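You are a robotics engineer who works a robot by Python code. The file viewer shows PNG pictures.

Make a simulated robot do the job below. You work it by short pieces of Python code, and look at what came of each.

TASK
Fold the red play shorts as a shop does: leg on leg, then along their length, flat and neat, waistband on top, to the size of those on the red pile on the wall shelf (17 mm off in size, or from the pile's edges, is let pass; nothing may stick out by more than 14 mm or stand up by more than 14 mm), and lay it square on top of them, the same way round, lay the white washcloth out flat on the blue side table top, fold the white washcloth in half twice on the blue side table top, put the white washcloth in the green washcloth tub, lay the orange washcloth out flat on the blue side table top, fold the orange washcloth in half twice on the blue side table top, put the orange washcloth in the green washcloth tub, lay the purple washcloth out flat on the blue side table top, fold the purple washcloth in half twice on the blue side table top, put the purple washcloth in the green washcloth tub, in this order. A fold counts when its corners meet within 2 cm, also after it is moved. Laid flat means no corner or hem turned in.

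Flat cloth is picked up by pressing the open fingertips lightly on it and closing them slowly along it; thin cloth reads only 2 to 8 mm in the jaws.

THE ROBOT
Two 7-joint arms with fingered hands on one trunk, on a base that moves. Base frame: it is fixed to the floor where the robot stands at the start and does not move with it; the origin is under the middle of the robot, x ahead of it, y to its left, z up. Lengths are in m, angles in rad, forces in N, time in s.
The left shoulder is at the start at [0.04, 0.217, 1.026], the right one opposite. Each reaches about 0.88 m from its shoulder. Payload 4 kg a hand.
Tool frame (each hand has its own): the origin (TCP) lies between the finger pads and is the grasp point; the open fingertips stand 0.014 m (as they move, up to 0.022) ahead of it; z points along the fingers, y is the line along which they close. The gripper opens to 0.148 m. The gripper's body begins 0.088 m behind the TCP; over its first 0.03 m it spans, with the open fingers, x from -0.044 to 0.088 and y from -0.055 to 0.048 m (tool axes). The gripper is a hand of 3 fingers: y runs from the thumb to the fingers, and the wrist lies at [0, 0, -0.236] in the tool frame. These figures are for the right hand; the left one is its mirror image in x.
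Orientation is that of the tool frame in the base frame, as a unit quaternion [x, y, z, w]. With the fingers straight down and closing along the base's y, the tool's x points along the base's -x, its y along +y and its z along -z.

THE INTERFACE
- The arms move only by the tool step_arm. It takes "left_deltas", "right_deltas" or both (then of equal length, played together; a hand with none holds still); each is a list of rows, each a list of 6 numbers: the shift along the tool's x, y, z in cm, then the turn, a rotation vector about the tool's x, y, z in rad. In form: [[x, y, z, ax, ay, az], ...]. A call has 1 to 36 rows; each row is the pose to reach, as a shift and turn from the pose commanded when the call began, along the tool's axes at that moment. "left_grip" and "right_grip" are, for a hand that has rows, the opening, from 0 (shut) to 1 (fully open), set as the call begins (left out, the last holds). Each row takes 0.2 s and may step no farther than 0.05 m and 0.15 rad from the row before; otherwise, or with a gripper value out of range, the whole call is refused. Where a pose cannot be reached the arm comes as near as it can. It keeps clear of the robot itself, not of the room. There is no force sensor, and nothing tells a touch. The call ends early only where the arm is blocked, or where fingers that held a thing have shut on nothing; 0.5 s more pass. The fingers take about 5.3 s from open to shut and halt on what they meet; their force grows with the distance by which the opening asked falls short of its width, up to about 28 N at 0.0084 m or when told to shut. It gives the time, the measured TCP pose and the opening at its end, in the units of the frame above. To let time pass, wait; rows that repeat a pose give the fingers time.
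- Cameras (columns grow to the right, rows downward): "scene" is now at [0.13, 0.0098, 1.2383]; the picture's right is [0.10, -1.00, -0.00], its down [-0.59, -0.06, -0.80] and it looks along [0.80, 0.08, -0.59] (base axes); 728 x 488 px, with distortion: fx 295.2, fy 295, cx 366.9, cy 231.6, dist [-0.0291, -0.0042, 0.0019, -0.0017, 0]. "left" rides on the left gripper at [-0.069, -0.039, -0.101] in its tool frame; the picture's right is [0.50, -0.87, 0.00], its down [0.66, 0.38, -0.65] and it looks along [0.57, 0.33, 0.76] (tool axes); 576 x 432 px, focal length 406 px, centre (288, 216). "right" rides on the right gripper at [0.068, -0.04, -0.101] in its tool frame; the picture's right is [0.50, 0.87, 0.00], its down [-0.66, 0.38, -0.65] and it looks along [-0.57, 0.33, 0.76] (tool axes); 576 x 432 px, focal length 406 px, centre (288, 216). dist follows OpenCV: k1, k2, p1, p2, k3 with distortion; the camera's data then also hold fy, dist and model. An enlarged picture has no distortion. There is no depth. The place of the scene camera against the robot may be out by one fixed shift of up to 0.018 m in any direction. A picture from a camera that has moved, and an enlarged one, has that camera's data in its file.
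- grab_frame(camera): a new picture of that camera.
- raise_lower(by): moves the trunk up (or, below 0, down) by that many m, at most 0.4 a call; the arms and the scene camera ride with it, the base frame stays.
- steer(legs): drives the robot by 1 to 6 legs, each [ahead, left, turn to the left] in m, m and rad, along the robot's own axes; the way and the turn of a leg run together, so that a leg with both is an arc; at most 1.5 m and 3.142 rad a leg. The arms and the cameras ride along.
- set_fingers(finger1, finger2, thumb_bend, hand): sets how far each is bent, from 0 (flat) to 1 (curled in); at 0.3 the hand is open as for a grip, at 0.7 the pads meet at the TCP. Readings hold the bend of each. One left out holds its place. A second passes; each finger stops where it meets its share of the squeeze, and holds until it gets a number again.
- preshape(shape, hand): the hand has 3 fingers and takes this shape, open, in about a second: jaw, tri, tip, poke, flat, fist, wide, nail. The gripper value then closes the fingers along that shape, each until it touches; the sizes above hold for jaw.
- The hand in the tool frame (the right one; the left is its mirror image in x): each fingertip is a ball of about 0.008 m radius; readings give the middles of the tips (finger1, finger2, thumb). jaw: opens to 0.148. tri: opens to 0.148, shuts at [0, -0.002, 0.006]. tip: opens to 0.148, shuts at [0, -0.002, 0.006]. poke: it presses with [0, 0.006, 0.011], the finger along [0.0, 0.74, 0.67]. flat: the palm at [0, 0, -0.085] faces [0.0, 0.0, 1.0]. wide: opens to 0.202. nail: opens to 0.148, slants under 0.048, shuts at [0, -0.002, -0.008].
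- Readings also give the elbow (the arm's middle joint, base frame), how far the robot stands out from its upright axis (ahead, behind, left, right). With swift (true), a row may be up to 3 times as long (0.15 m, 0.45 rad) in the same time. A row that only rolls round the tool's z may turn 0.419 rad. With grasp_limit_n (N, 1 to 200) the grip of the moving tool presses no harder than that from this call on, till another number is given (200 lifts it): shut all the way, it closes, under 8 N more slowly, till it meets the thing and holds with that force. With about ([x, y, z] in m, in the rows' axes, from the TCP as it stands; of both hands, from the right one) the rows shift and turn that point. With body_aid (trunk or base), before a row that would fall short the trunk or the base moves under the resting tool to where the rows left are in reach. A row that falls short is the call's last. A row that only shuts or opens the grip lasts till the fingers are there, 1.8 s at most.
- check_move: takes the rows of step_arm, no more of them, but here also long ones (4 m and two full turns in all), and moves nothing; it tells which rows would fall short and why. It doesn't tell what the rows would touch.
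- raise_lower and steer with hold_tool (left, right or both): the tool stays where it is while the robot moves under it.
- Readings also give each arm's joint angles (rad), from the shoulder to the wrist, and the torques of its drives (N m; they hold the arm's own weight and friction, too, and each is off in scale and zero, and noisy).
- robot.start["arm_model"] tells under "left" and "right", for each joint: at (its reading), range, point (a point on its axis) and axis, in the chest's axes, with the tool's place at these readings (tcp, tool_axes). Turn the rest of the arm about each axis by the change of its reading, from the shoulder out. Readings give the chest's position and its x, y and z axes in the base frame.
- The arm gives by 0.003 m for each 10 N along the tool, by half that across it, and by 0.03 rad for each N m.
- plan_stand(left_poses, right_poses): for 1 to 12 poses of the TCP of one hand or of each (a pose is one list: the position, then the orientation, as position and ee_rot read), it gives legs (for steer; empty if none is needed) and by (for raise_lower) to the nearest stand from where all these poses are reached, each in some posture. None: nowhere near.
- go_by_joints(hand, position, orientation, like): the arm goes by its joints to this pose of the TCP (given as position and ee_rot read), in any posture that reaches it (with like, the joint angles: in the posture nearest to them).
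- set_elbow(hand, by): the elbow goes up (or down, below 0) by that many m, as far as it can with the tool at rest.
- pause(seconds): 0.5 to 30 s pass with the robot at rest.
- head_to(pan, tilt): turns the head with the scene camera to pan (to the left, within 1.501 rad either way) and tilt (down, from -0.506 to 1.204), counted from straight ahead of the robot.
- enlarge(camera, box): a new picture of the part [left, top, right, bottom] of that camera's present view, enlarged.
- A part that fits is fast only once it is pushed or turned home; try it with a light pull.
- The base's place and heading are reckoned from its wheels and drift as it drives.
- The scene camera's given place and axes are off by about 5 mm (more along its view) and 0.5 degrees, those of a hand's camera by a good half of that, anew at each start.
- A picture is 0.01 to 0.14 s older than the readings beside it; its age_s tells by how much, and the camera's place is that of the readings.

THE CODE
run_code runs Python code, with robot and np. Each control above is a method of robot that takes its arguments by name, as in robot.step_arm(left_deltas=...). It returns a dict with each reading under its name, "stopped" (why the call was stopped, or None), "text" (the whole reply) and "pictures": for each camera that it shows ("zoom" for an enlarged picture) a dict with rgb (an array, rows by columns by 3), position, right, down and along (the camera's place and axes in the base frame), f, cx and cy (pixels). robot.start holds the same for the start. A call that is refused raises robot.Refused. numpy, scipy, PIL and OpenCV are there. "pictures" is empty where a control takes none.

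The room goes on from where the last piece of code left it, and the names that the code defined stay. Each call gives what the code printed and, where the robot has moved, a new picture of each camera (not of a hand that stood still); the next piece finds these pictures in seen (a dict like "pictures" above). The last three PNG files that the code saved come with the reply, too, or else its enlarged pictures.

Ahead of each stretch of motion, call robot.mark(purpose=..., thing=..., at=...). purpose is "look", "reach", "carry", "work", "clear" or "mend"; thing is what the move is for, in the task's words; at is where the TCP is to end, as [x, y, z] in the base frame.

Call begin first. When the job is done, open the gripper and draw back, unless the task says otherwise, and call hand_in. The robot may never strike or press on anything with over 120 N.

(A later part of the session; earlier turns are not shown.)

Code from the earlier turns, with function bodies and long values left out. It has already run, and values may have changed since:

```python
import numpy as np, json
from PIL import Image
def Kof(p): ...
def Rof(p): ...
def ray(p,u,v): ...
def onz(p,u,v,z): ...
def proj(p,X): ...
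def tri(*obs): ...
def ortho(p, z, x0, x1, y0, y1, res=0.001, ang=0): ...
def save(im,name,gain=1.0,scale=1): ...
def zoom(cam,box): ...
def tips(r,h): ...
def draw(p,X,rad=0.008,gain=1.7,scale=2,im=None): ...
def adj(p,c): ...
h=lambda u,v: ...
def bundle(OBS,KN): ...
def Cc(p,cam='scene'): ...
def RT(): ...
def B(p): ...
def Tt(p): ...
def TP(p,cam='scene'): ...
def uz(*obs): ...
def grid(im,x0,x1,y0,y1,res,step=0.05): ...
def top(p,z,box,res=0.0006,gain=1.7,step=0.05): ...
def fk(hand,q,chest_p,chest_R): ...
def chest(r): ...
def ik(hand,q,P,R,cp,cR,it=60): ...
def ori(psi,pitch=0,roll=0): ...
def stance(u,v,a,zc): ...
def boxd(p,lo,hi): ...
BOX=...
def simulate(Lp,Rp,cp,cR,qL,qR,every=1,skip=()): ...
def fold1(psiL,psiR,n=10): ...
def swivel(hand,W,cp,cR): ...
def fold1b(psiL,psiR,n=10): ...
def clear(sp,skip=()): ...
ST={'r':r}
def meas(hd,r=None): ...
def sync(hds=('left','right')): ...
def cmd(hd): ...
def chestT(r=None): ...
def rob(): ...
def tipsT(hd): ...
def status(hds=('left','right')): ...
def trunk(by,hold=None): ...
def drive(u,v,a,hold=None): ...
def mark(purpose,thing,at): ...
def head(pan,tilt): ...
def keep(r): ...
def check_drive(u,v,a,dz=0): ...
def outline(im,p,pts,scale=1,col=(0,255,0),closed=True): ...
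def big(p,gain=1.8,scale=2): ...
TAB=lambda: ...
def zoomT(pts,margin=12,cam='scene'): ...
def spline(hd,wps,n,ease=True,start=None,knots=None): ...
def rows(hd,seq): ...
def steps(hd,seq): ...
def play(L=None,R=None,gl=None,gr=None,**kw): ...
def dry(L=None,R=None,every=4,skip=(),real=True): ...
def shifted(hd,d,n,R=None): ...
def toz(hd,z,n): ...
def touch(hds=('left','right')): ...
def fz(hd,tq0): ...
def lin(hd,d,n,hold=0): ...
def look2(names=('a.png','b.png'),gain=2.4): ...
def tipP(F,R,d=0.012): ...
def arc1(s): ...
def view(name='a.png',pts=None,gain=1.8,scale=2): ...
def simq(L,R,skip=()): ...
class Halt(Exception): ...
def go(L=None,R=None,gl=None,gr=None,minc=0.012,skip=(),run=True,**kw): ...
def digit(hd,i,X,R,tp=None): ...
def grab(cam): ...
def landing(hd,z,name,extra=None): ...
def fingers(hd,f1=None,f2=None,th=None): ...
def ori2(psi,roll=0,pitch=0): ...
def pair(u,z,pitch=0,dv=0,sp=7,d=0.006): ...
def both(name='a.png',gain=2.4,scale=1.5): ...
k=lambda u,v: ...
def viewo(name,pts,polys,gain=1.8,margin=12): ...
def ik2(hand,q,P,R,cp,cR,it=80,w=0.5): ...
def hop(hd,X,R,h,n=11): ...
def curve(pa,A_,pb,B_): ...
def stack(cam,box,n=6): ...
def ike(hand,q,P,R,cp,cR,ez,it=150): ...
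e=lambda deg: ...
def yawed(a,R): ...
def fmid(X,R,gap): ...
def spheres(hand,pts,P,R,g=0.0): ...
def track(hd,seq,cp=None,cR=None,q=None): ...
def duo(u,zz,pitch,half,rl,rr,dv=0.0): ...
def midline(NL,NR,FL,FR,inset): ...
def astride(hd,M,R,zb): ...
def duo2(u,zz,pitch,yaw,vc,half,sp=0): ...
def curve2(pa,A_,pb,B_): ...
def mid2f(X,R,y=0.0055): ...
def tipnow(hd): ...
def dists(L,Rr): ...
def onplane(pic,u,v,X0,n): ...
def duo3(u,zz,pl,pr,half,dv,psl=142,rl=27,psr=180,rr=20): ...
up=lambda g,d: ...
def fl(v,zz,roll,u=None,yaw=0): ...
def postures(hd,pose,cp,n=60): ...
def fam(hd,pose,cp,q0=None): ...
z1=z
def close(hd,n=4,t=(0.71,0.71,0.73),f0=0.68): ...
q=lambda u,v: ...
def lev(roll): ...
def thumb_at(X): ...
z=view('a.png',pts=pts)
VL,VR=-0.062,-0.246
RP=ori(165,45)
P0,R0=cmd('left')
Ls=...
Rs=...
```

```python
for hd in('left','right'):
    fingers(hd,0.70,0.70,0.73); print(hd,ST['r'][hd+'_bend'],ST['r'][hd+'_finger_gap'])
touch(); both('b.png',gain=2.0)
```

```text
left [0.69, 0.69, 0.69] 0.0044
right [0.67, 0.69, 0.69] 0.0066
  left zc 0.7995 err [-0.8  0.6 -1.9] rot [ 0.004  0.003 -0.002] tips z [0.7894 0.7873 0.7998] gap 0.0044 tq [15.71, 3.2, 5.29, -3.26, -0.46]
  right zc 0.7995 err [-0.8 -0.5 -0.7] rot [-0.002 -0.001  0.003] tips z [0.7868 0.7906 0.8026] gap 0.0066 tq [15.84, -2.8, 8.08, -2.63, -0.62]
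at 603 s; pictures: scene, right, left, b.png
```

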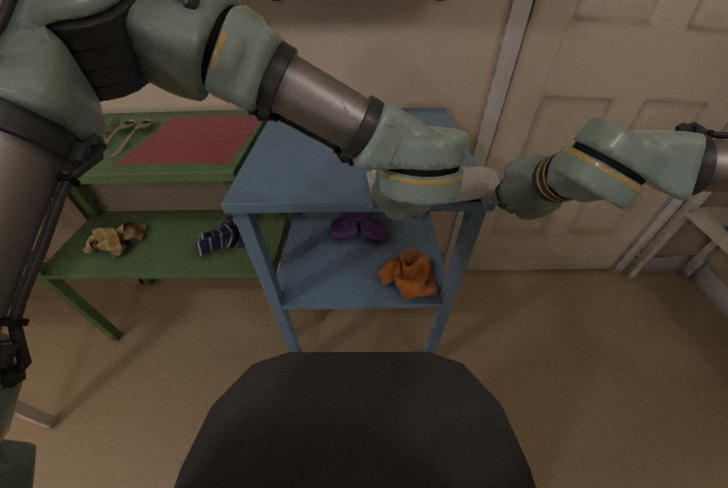

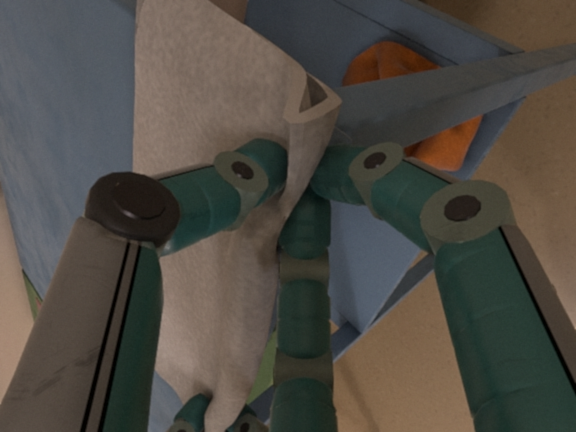

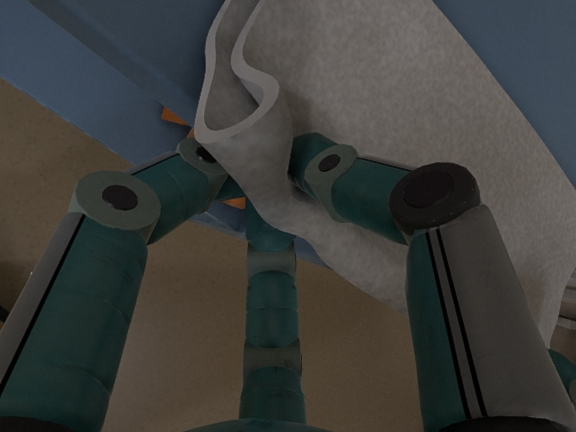

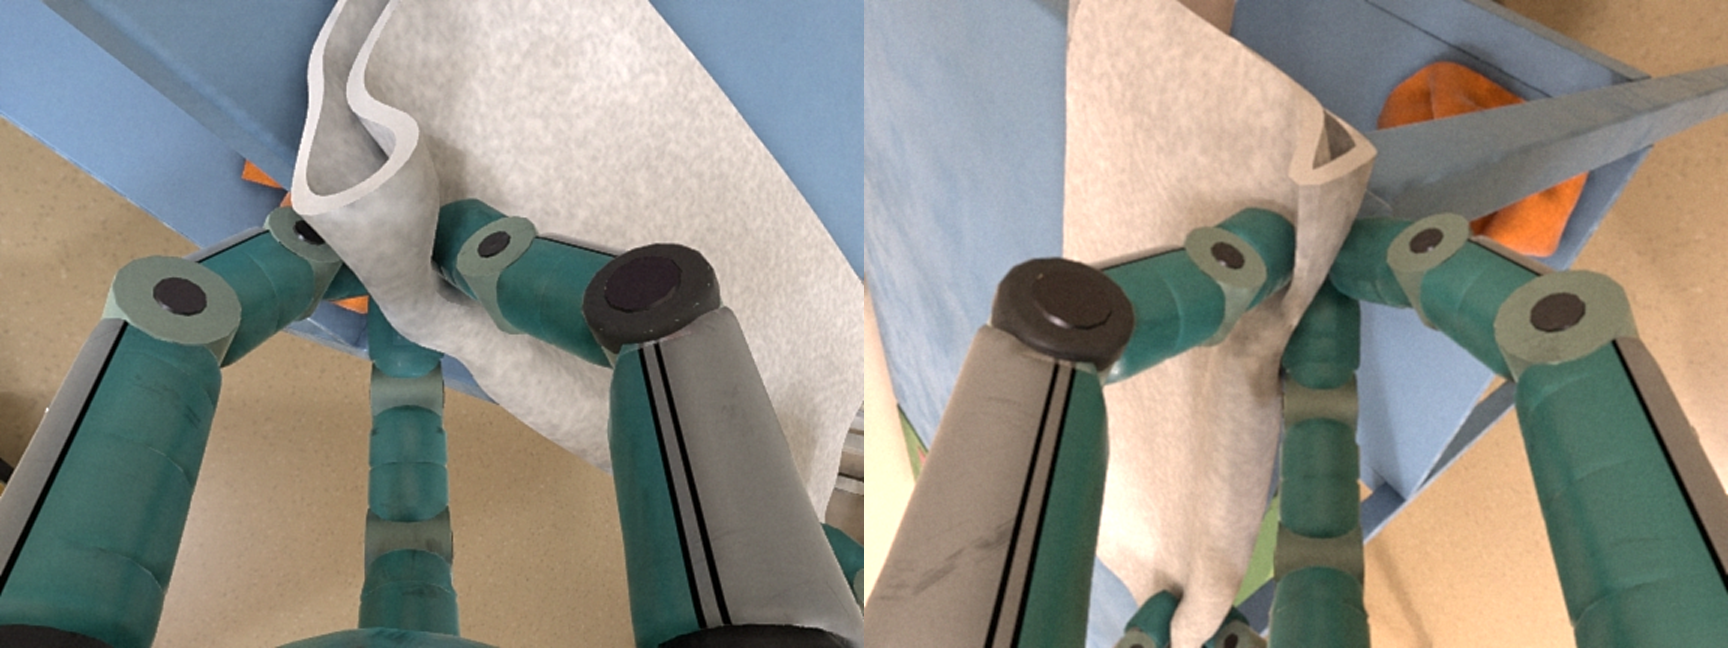

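```python
a,b=tipnow('left'),tipnow('right'); print(a,b); VC=(a[1]+b[1])/2; HF=(a[1]-b[1])/2-0.0005
mark('mend','white washcloth',[0.12,VC,0.94])
def d2(u,zz,pit,psi): return tipP([u,VC+HF,zz],ori(psi,pit),0.006),tipP([u,VC-HF,zz],ori(psi,pit),0.006)
W=[d2(0.002,0.825,42,170),d2(0.04,0.89,34,178),d2(0.08,0.94,30,180),d2(0.128,0.945,30,180)]
Ls=spline('left',[w[0] for w in W],16,knots=[0.18,0.48,0.76,1]); Rs=spline('right',[w[1] for w in W],16,knots=[0.18,0.48,0.76,1])
go(Ls,Rs); touch(); both('b.png',gain=2.0); z=view('a.png',pts=[[0,0.05,0.76],[0.2,0.05,1.0],[0.2,-0.33,1.0],[0,-0.33,0.76]])
```

```text
[-0.0052 -0.0634  0.7953] [-0.0052 -0.2474  0.7953]
plan: rows 16 room (0.083, 'top', 15, 'left', 0) arms (0.073, 12, 12, 1) ik 0.0001
  left zc 0.9502 err [ 0.3 -0.3 -1.8] rot [ 0.004 -0.001 -0.003] tips z [0.9382 0.9398 0.9474] gap 0.0044 tq [18.73, 3.67, 2.62, -3.95, -0.34]
  right zc 0.9502 err [-0.4 -0.  -0.6] rot [ 0.001 -0.005 -0.001] tips z [0.9392 0.9405 0.9487] gap 0.0064 tq [21.36, -1.59, 7.21, -3.64, -0.36]
at 608 s; pictures: scene, right, left, b.png, a.png
```

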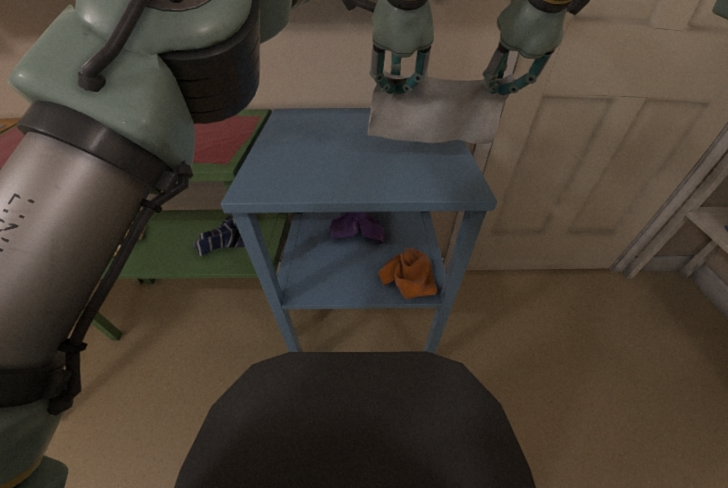

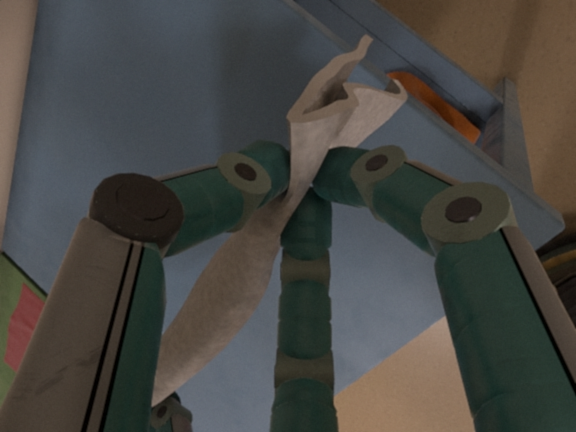

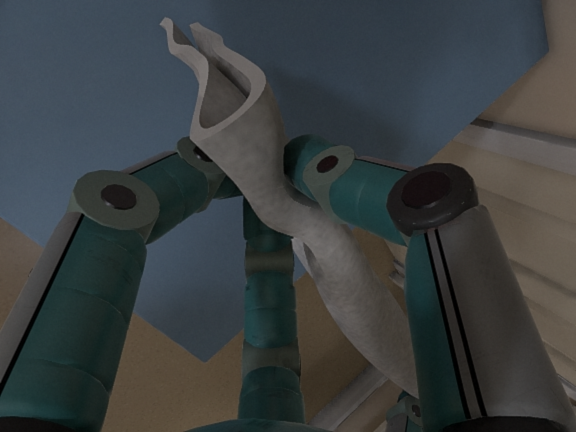

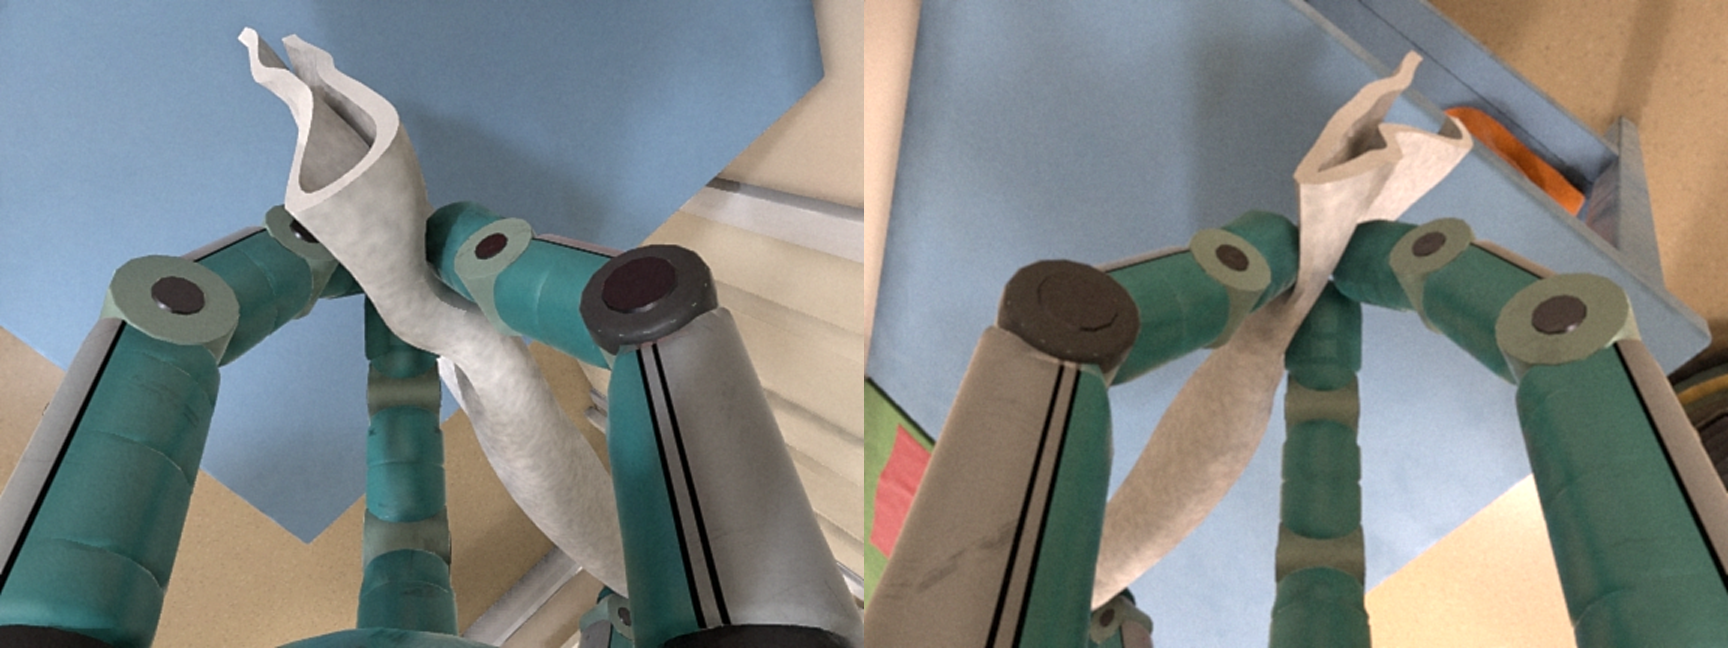

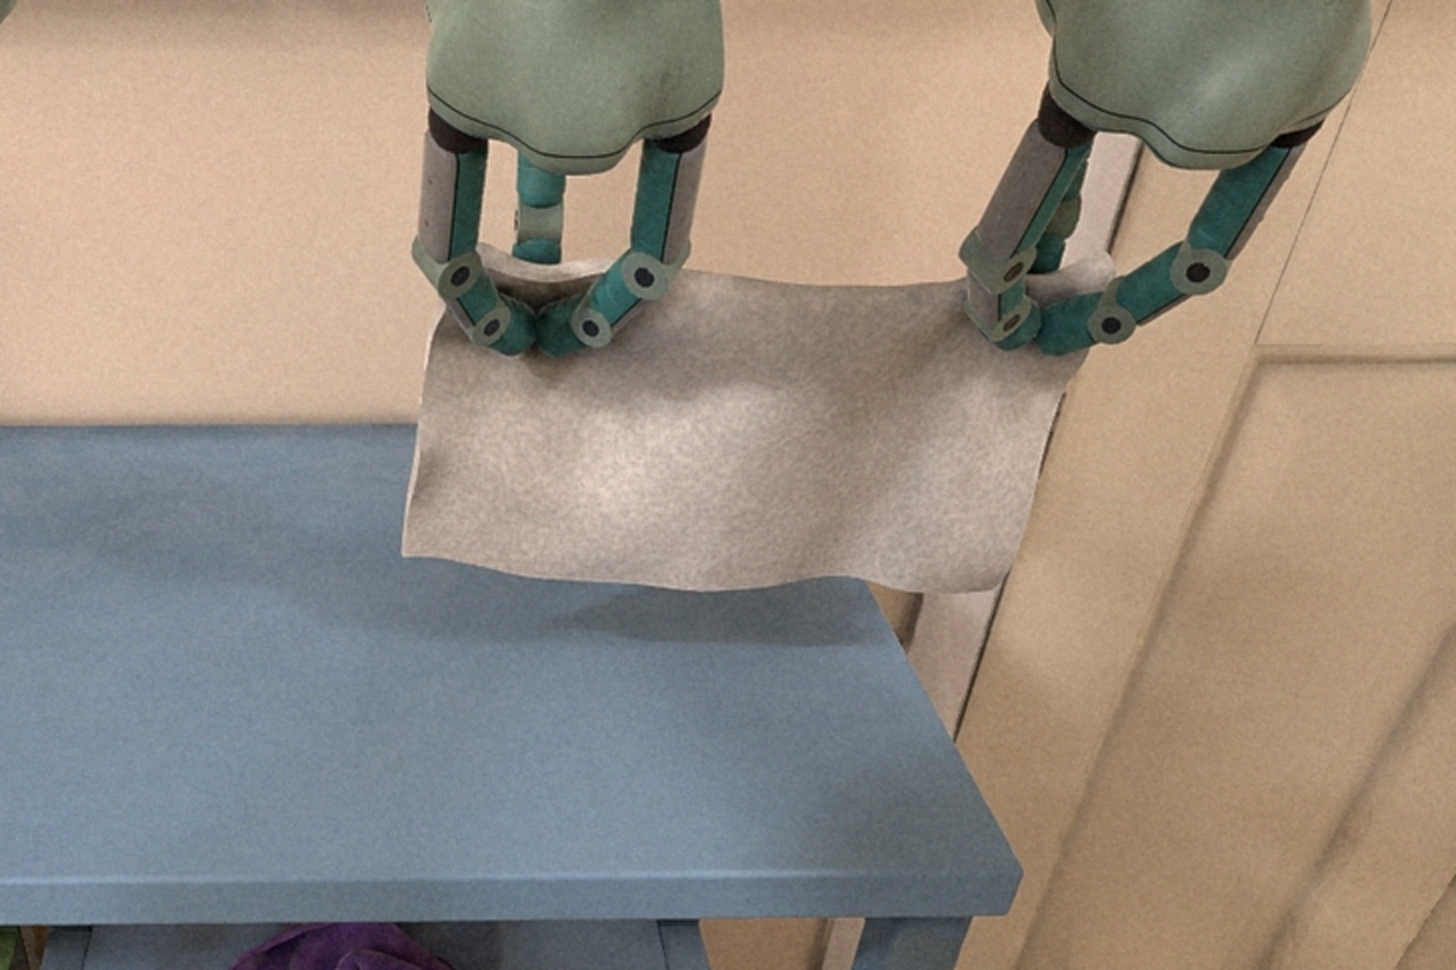

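```python
pl=TP(grab('left'),'left'); pr=TP(grab('right'),'right')
print('near BL',tri((z,*h(402,554)),(pl,*k(243,32))))
print('far BL',[np.round(onz(pl,*k(287,38),zz),4) for zz in(0.84,0.85,0.86)])
print('near BR',tri((z,*h(1003,578)),(pr,*k(1452-864,116))),[np.round(onz(pr,*k(1452-864,116),zz),4) for zz in(0.83,0.84,0.85)])
print('far BR',[np.round(onz(pr,*k(1417-864,55),zz),4) for zz in(0.84,0.85,0.86)])
for p_ in[(550,578),(710,591),(850,577),(940,592)]:
    o,d=ray(z,*h(*p_)); print(np.round(o+d*(0.14-o[0])/d[0],4))
```

```text
near BL (array([ 0.1461, -0.0158,  0.8387]), [0.0, 0.0])
far BL [array([ 0.1566, -0.0248,  0.84  ]), array([ 0.1545, -0.0236,  0.85  ]), array([ 0.1525, -0.0224,  0.86  ])]
near BR (array([ 0.1361, -0.2705,  0.8321]), [0.0025, 0.0025]) [array([ 0.1378, -0.2679,  0.83  ]), array([ 0.1365, -0.2699,  0.84  ]), array([ 0.1352, -0.272 ,  0.85  ])]
far BR [array([ 0.1585, -0.2781,  0.84  ]), array([ 0.1562, -0.2798,  0.85  ]), array([ 0.1539, -0.2815,  0.86  ])]
[ 0.14   -0.0793  0.8304]
[ 0.14   -0.1492  0.8239]
[ 0.14   -0.2086  0.8299]
[ 0.14   -0.2494  0.8227]
at 608 s; pictures: none, as the robot has not moved
```

```python
print(BOX)
zl=view('a.png',pts=[[0,0.12,0.70],[0.3,0.12,0.80],[0.3,0.5,0.80],[0,0.5,0.70]])
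```

```text
{'shelf': ([0.232, -0.25, 1.168], [0.46, 1.2, 1.192]), 'wall': ([0.452, -2, 0], [1, 2, 3]), 'tub': ([0.24, -0.25, 1.19], [0.45, -0.002, 1.285]), 'top': ([0, -0.253, 0.752], [0.45, 0.256, 0.78]), 'brL': ([0.42, 0.18, 1.04], [0.46, 0.21, 1.17]), 'brR': ([0.42, -0.21, 1.04], [0.46, -0.18, 1.17]), 'legL': ([0.015, 0.19, 0], [0.065, 0.24, 0.76]), 'legR': ([0.015, -0.24, 0], [0.065, -0.19, 0.76]), 'low': ([0.015, -0.235, 0.395], [0.44, 0.235, 0.42]), 'gtop': ([0.09, 0.256, 0.73], [0.45, 1.1, 0.79])}
at 608 s; pictures: a.png
```

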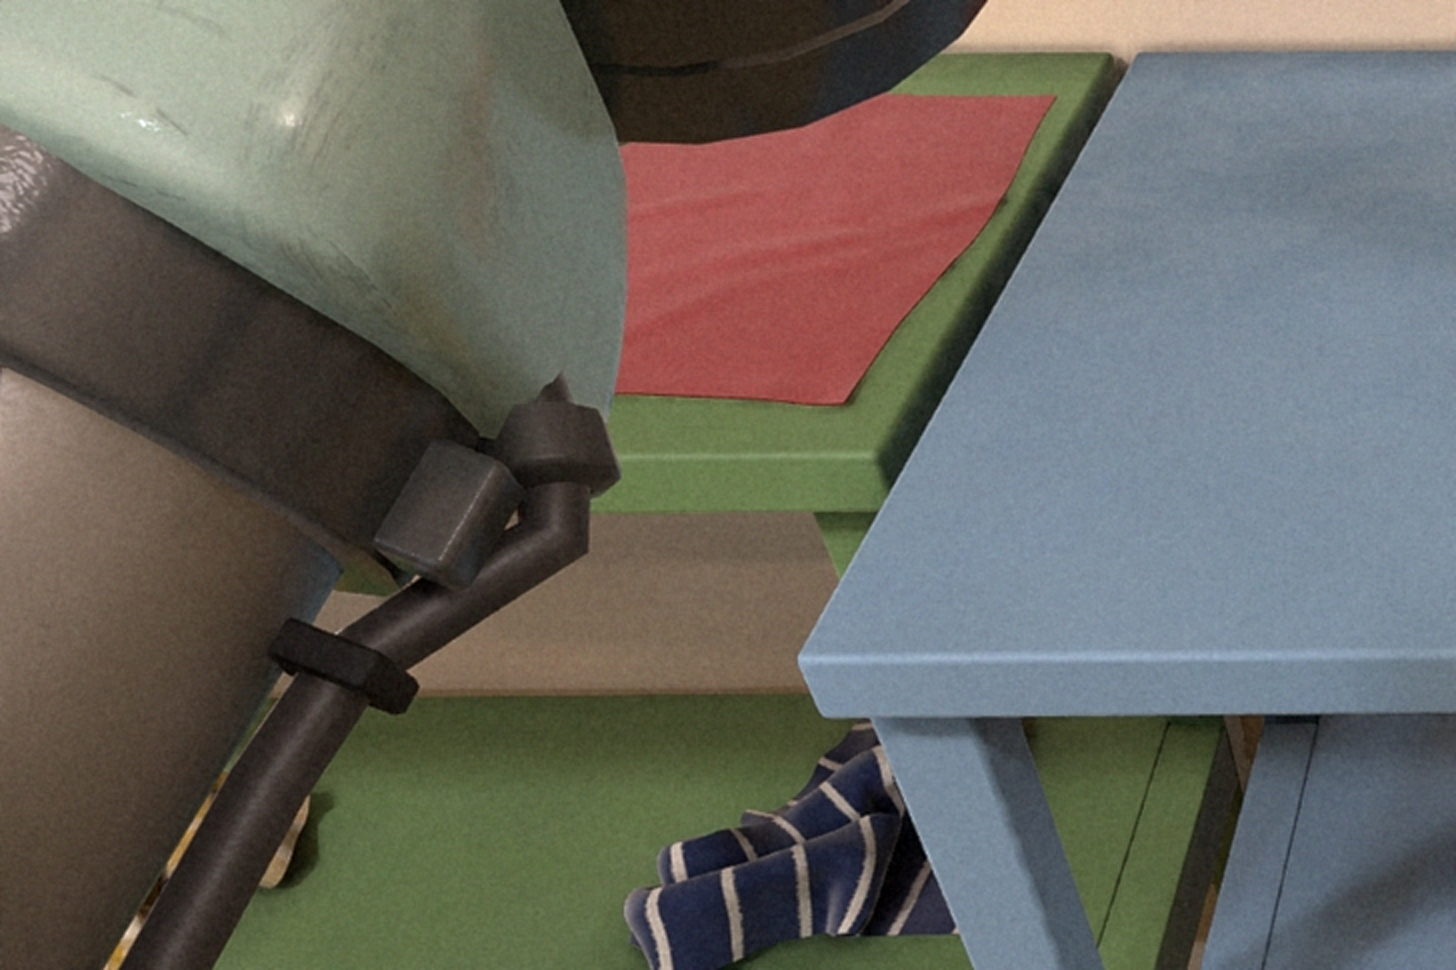

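```python
for name,p_ in(('green FR',(876,455)),('green BR',(1113,54)),('blue FL',(800,656)),('blue BL',(1137,53)),('mat FR',(846,404)),('mat BR',(1056,97))):
    print(name,np.round(onz(zl,*h(*p_),0.78),4))
print(tri((zl,*h(876,455)),(z1,*h(117,612))),tri((zl,*h(846,404)),(z1,*h(92,558))))
```

```text
green FR [0.1047 0.2646 0.78  ]
green BR [0.4443 0.2641 0.78  ]
blue FL [-0.0015  0.2525  0.78  ]
blue BL [0.4453 0.2533 0.78  ]
mat FR [0.137 0.285 0.78 ]
mat BR [0.3955 0.2781 0.78  ]
(array([0.1077, 0.2664, 0.7781]), [0.0003, 0.0003]) (array([0.1365, 0.2849, 0.7803]), [0.0001, 0.0001])
at 608 s; pictures: none, as the robot has not moved
```

```python
BOX['gtop']=([0.105,0.264,0.748],[0.45,1.1,0.781])
VC=0.1455
mark('work','white washcloth',[0.015,VC,0.798])
W=[duo2(0.13,0.95,30,0,0.0,HF),duo2(0.133,0.945,30,0,VC-0.012,HF),duo2(0.133,0.918,31,0,VC,HF),duo2(0.106,0.892,33,0,VC,HF),duo2(0.063,0.853,36,0,VC,HF),duo2(0.015,0.8005,38,0,VC,HF)]
kn=[0.22,0.46,0.58,0.69,0.84,1]
Ls=spline('left',[w[0] for w in W],32,knots=kn); Rs=spline('right',[w[1] for w in W],32,knots=kn)
print(track('left',Ls),track('right',Rs))
go(Ls,Rs); touch(); both('b.png',gain=2.0); pts=[[-0.03,-0.05,0.76],[0.2,-0.05,0.85],[0.2,0.33,0.85],[-0.03,0.33,0.76]]; z=view('a.png',pts=pts)
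```

```text
(np.float64(0.0002), (0.19, 2), (0.075, 'top', 15), array([ 2.14,  0.85, -2.02,  2.09, -2.29,  1.38,  0.94]), array([-0.28,  0.47,  1.03])) (np.float64(0.0002), (0.22, 2), (0.075, 'top', 15), array([ 2.12,  0.05, -1.95,  1.73, -2.17,  1.43,  1.32]), array([-0.19, -0.21,  1.08]))
plan: rows 32 room (0.075, 'top', 15, 'left', 31) arms (0.073, 12, 12, 0) ik 0.0002
  left zc 0.8052 err [-1.1  2.4 -1.2] rot [0.003 0.002 0.   ] tips z [0.7935 0.7949 0.8047] gap 0.0044 tq [14.08, -4.0, 6.85, -2.58, -0.38]
  right zc 0.8052 err [-0.8  0.2 -0.6] rot [-0.004 -0.001  0.001] tips z [0.7938 0.7951 0.8055] gap 0.0064 tq [20.04, 3.17, 6.47, -3.98, -0.65]
at 615 s; pictures: scene, right, left, b.png, a.png
```

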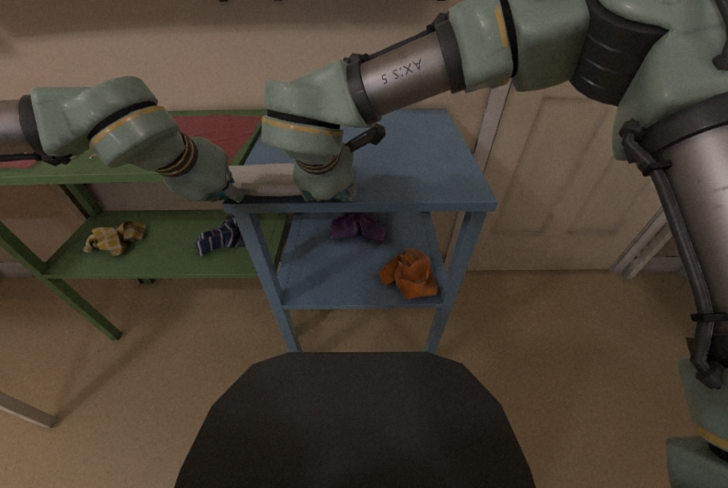

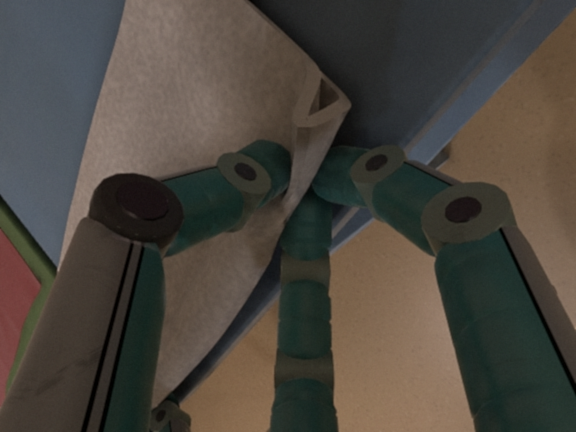

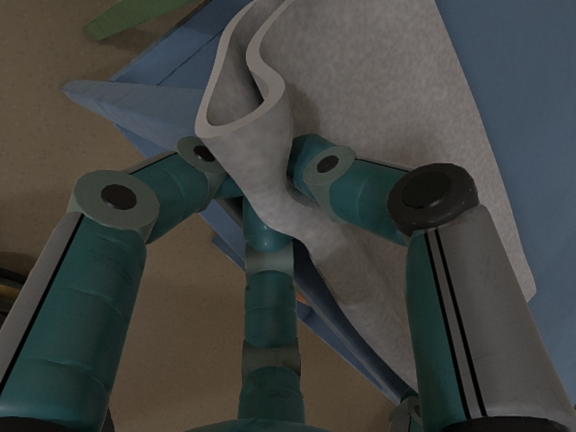

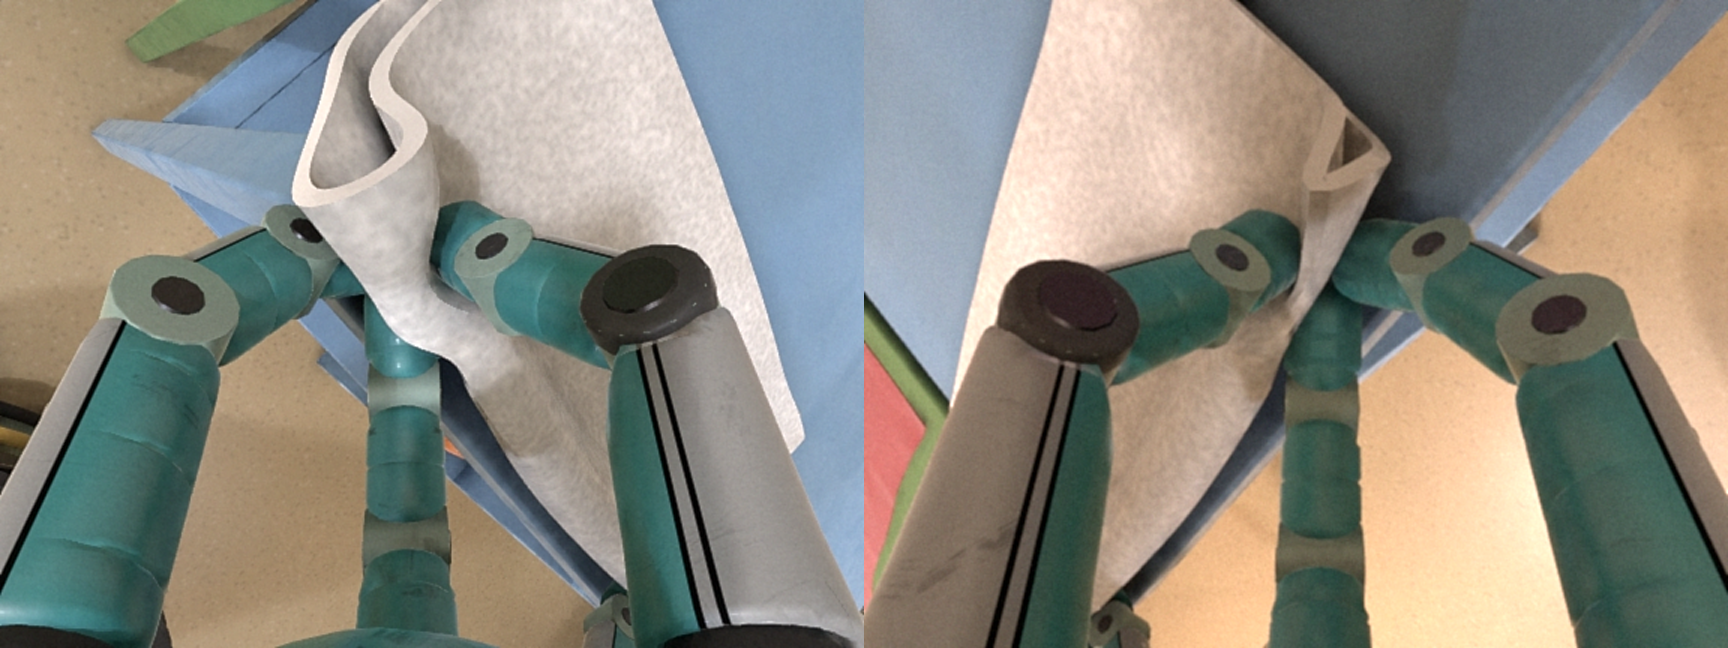

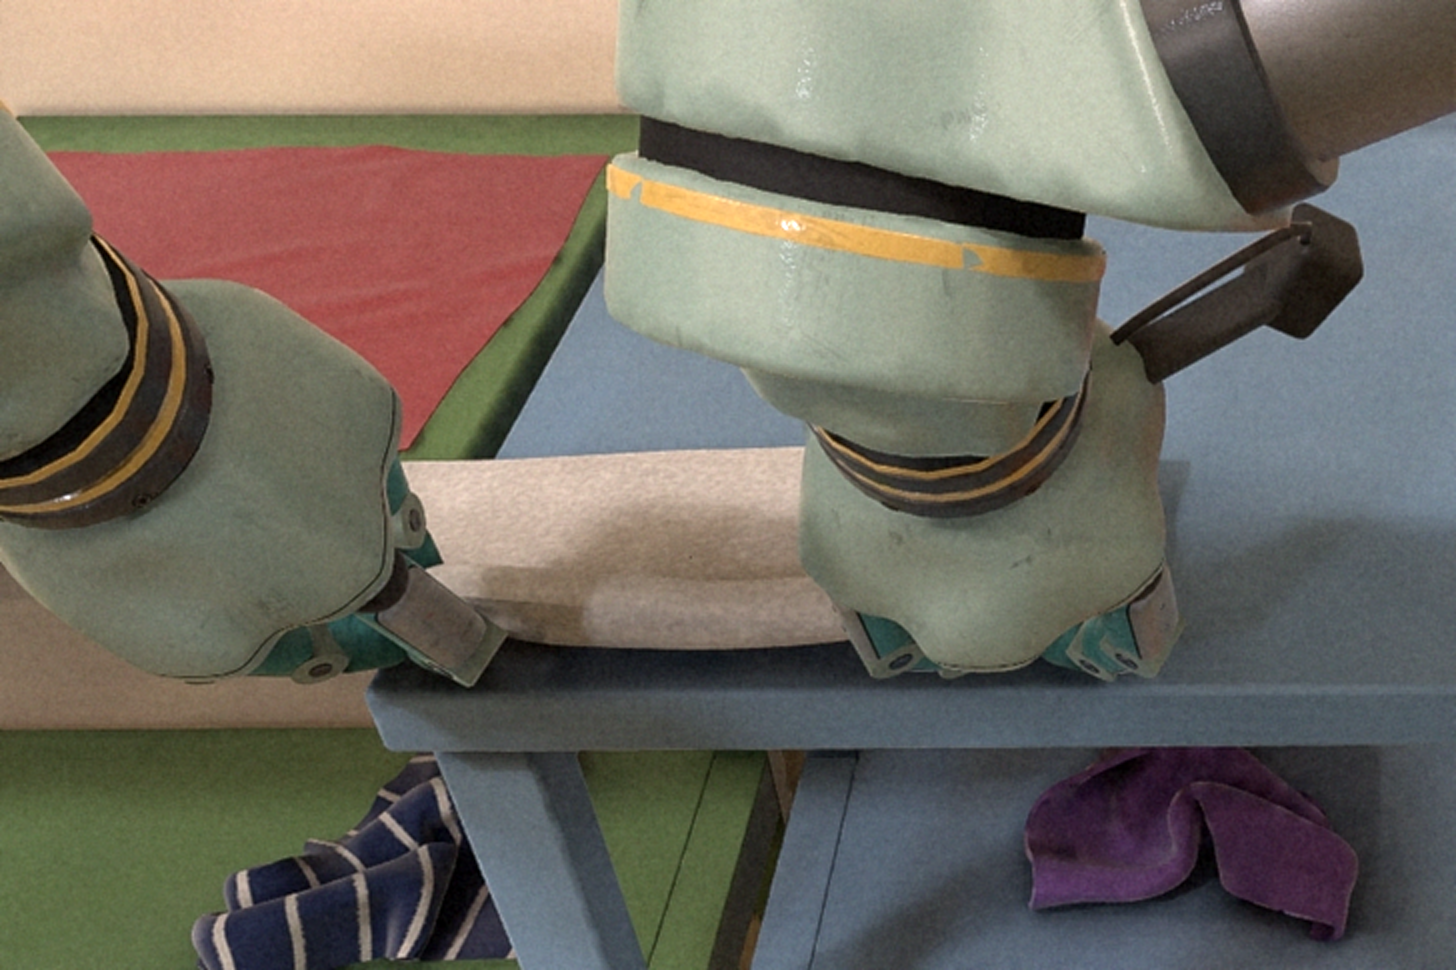

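```python
mark('clear','white washcloth',[-0.04,VC,0.80])
fingers('left',0.68,0.68,0.42); fingers('right',0.68,0.68,0.50)
R38=ori(180,38)
Ls=spline('left',[mid2f([-0.012,VC+HF,0.7915],R38),mid2f([-0.036,VC+HF+0.002,0.792],R38),mid2f([-0.04,0.32,0.795],yawed(-35,ori(180,44))),mid2f([0.035,0.355,0.785],yawed(-82,ori(180,54)))],20,knots=[0.18,0.32,0.62,1])
Rs=spline('right',[mid2f([-0.012,VC-HF,0.7915],R38),mid2f([-0.036,VC-HF,0.792],R38),mid2f([-0.045,0.02,0.84],ori2(180,6,34)),mid2f([0.0,-0.07,0.90],ori2(180,22,22))],20,knots=[0.18,0.32,0.62,1])
go(Ls,Rs); status(); both('b.png',gain=2.0); z=view('a.png',pts=pts)
```

```text
plan: rows 20 room (0.05, 'gtop', 17, 'left', 19) arms (0.073, 12, 12, 0) ik 0.0002
left tcp [0.0343 0.3571 0.7927] err mm [-0.5  0.5 -0.3] rot 0.003 gap 0.0515 bend [0.68, 0.68, 0.43] 
   q [1.812, 0.956, -1.953, 0.932, -0.944, 1.756, -2.114] elb [-0.273  0.503  0.946] (0.05, 'gtop', 17)
right tcp [ 0.0019 -0.0724  0.9071] err mm [-1.1 -0.2 -0.1] rot 0.006 gap 0.037 bend [0.68, 0.68, 0.5] 
   q [2.131, 0.595, -1.717, 1.7, -1.627, 1.372, 0.646] elb [-0.235 -0.393  1.068] (0.174, 'top', 15)
arms 0.414 t 622.9 chest z 0.9006 robot [-0.543   0.0071 -0.007 ] stopped None
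at 623 s; pictures: scene, right, left, b.png, a.png
```

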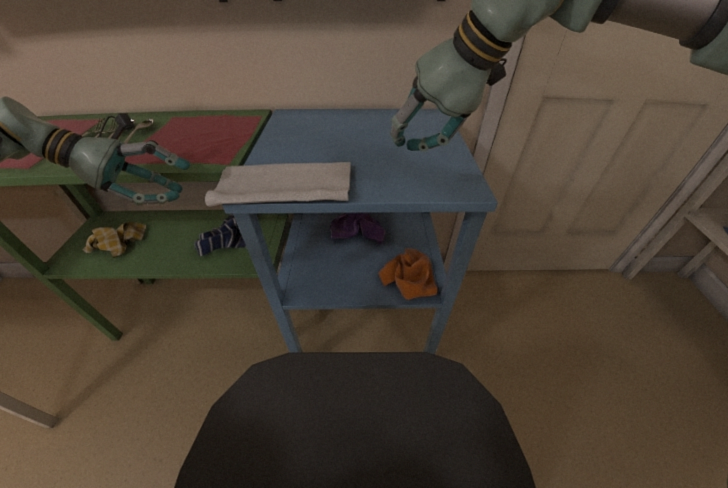

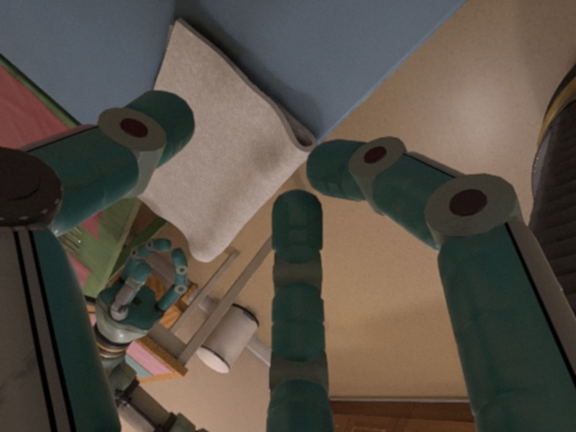

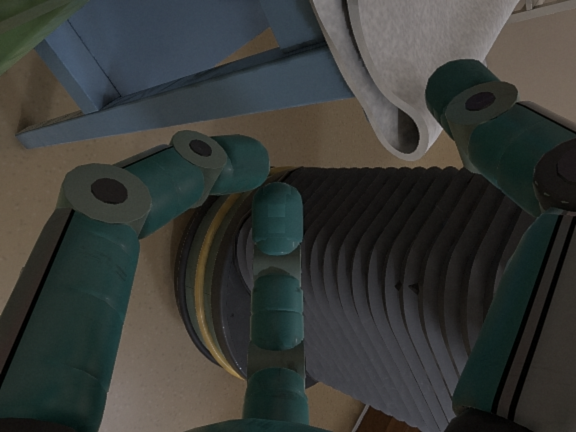

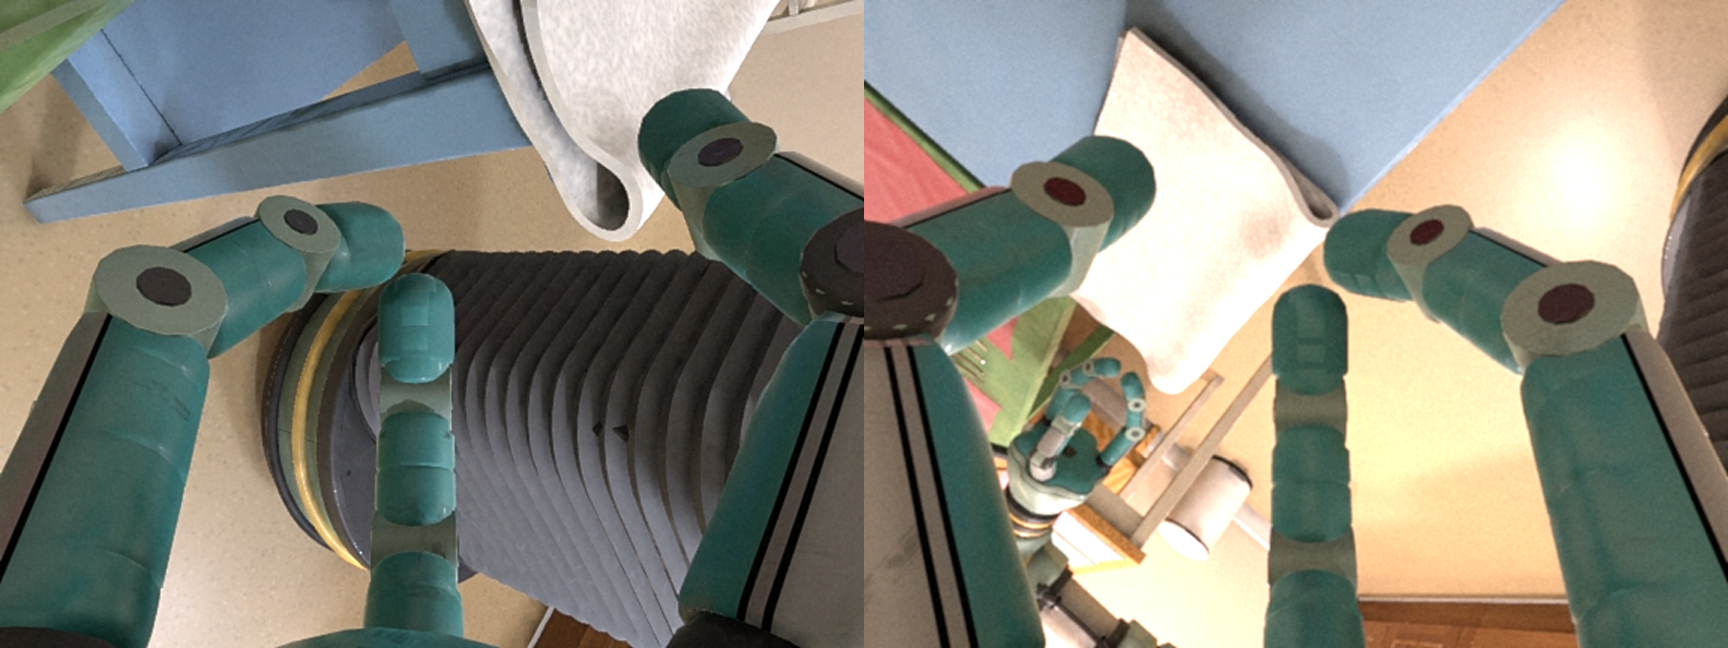

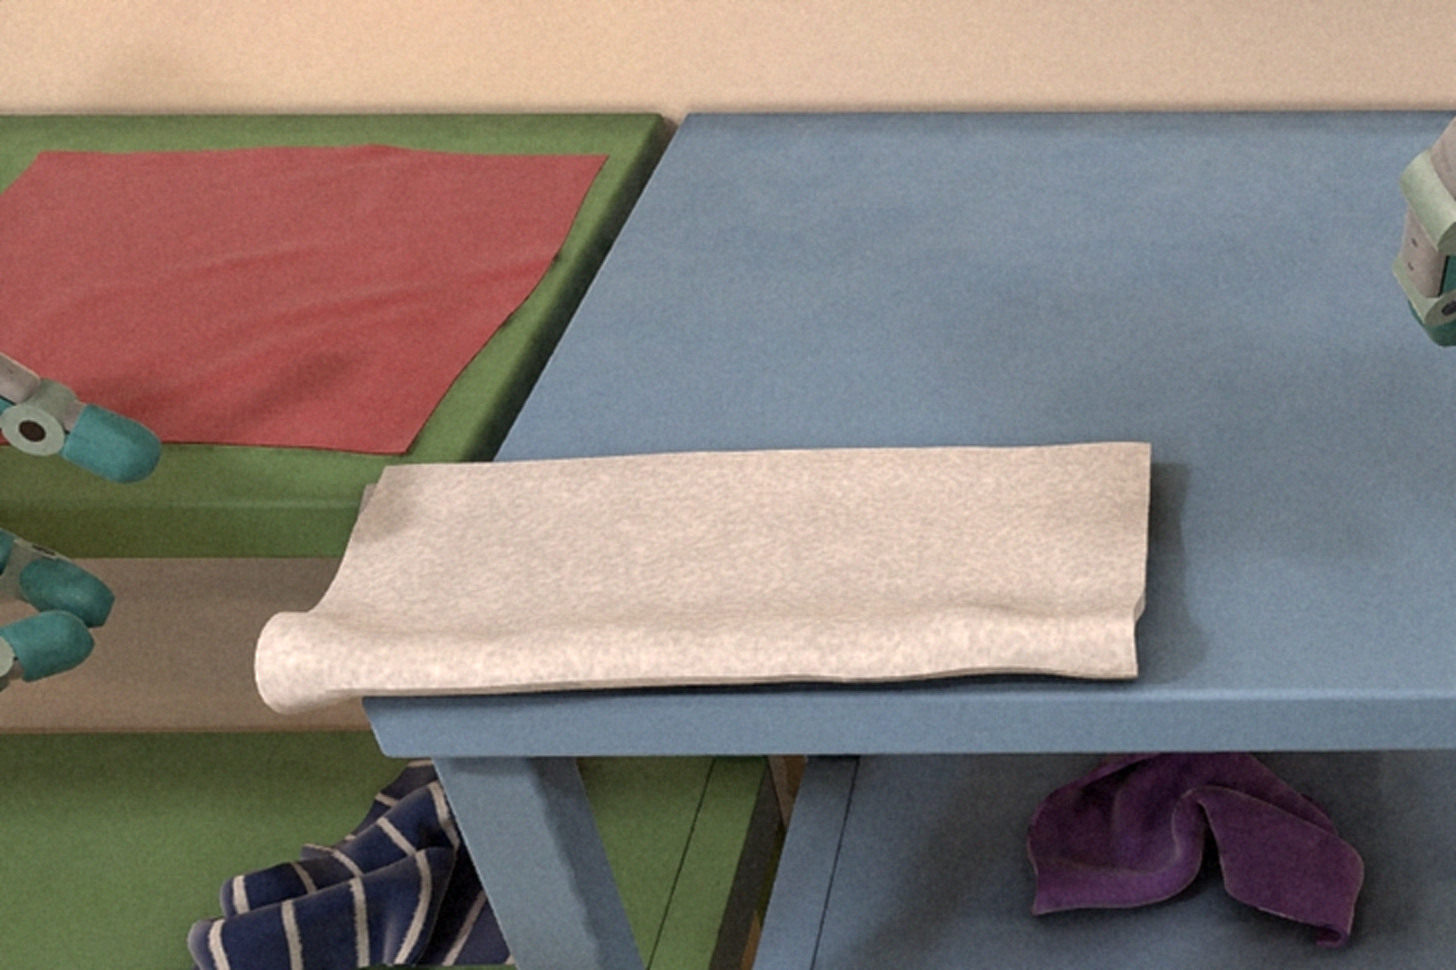

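```python
pl=TP(grab('left'),'left'); pr=TP(grab('right'),'right')
print('top far R',tri((z,*h(1151,443)),(pr,*k(1131-864,31))))
print('tube R',tri((z,*h(1137,677)),(pr,*k(1338-864,214))))
print('tube L',tri((z,*h(272,712)),(pl,*k(612,240))))
print('top far L',np.round(onz(z,*h(385,466),0.7885),4),'bot far L',np.round(onz(z,*h(366,486),0.784),4))
for p_ in[(530,40),(560,120),(600,168)]: print('top hem',[np.round(onz(pl,*k(*p_),zz),4) for zz in(0.775,0.782,0.789)])
for p_ in[(470,10),(500,90),(545,170)]: print('bot hem',[np.round(onz(pl,*k(*p_),zz),4) for zz in(0.762,0.77,0.778)])
zr=stack('right',[130,0,250,90],6); Image.fromarray(big(zr,2.0,1.6)).save('c.png')
Image.fromarray(top(z,0.787,(-0.04,0.17,-0.01,0.33),0.0004)).save('d.png')
```

```text
top far R (array([0.1168, 0.0224, 0.7948]), [0.0003, 0.0003])
tube R (array([-0.0003,  0.0241,  0.786 ]), [0.0011, 0.0011])
tube L (array([-0.0135,  0.2725,  0.7849]), [0.0007, 0.0007])
top far L [0.1145 0.2822 0.7885] bot far L [0.1092 0.2884 0.784 ]
top hem [array([0.0537, 0.2646, 0.775 ]), array([0.0561, 0.2745, 0.782 ]), array([0.0584, 0.2845, 0.789 ])]
top hem [array([0.0274, 0.2633, 0.775 ]), array([0.0314, 0.2733, 0.782 ]), array([0.0354, 0.2834, 0.789 ])]
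top hem [array([0.0024, 0.2502, 0.775 ]), array([0.008, 0.261, 0.782]), array([0.0135, 0.2719, 0.789 ])]
bot hem [array([0.0679, 0.2692, 0.762 ]), array([0.0694, 0.2791, 0.77  ]), array([0.071, 0.289, 0.778])]
bot hem [array([0.0431, 0.2695, 0.762 ]), array([0.0462, 0.2794, 0.77  ]), array([0.0494, 0.2893, 0.778 ])]
bot hem [array([0.0103, 0.2623, 0.762 ]), array([0.0155, 0.2727, 0.77  ]), array([0.0207, 0.283 , 0.778 ])]
at 623 s; pictures: c.png, d.png
```

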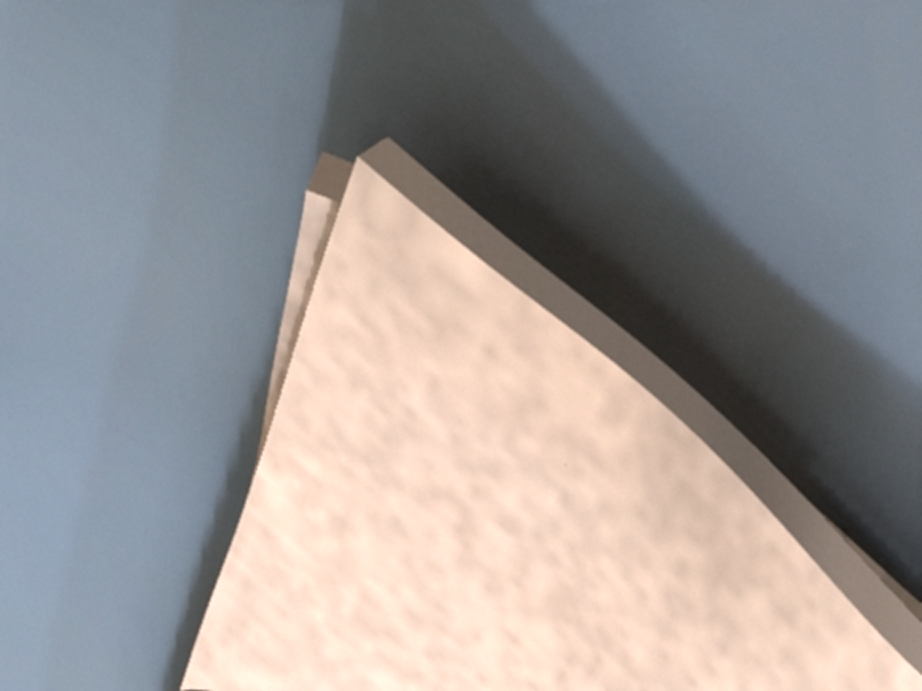

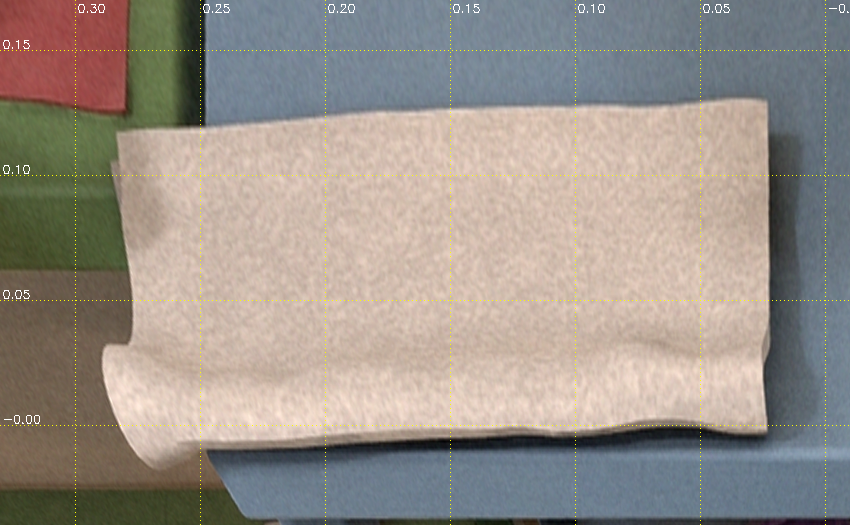

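```python
print('bot far R',np.round(onz(zr,*q(307,190),0.784),4))
UC=0.052
RL55=ori2(90,-55,0)
def fm(v,zz,roll,u=None,pit=0): return tipP([UC if u is None else u,v,zz],ori2(90,-roll,pit),0.006)
A=spline('left',[mid2f([0.048,0.318,0.764],yawed(-87,ori(180,55))),mid2f([UC,0.292,0.7555],RL55),mid2f([UC,0.2685,0.7565],RL55),mid2f([UC,0.2645,0.774],RL55),mid2f([UC,0.2615,0.787],RL55)],14,knots=[0.28,0.47,0.66,0.84,1])
F=spline('left',[fm(0.237,0.836,44),fm(0.20,0.870,25,UC+0.002),fm(0.155,0.884,8,UC+0.004),fm(0.112,0.871,-5,UC+0.006),fm(0.080,0.843,-9,UC+0.008),fm(0.060,0.806,-4,UC+0.008)],24,start=A[-1])
print(track('left',A+F)); go(A+F,None,run=False,minc=0.004)
for P,R in A[::3]:
    pts_=np.array([P+R@[sx*0.047,yy,zz] for sx in(-1,) for yy,zz in((0.03,-0.045),(0.04,-0.09))]); print(np.round(pts_,3).tolist())
```

```text
bot far R [0.1272 0.0421 0.784 ]
(np.float64(0.0002), (0.33, 3), (0.018, 'gtop', 16), array([ 2.03,  0.02, -2.15,  0.87, -1.51,  1.86, -1.47]), array([-0.17,  0.2 ,  1.05]))
plan: rows 38 room (0.018, 'gtop', 16, 'left', 6) arms (0.07, 15, 17, 36) ik 0.0002
[[0.075, 0.414, 0.793], [0.07, 0.456, 0.811]]
[[0.091, 0.381, 0.775], [0.088, 0.423, 0.793]]
[[0.099, 0.344, 0.765], [0.099, 0.386, 0.782]]
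[[0.099, 0.322, 0.773], [0.099, 0.365, 0.79]]
[[0.099, 0.318, 0.795], [0.099, 0.36, 0.812]]
at 623 s; pictures: scene
```

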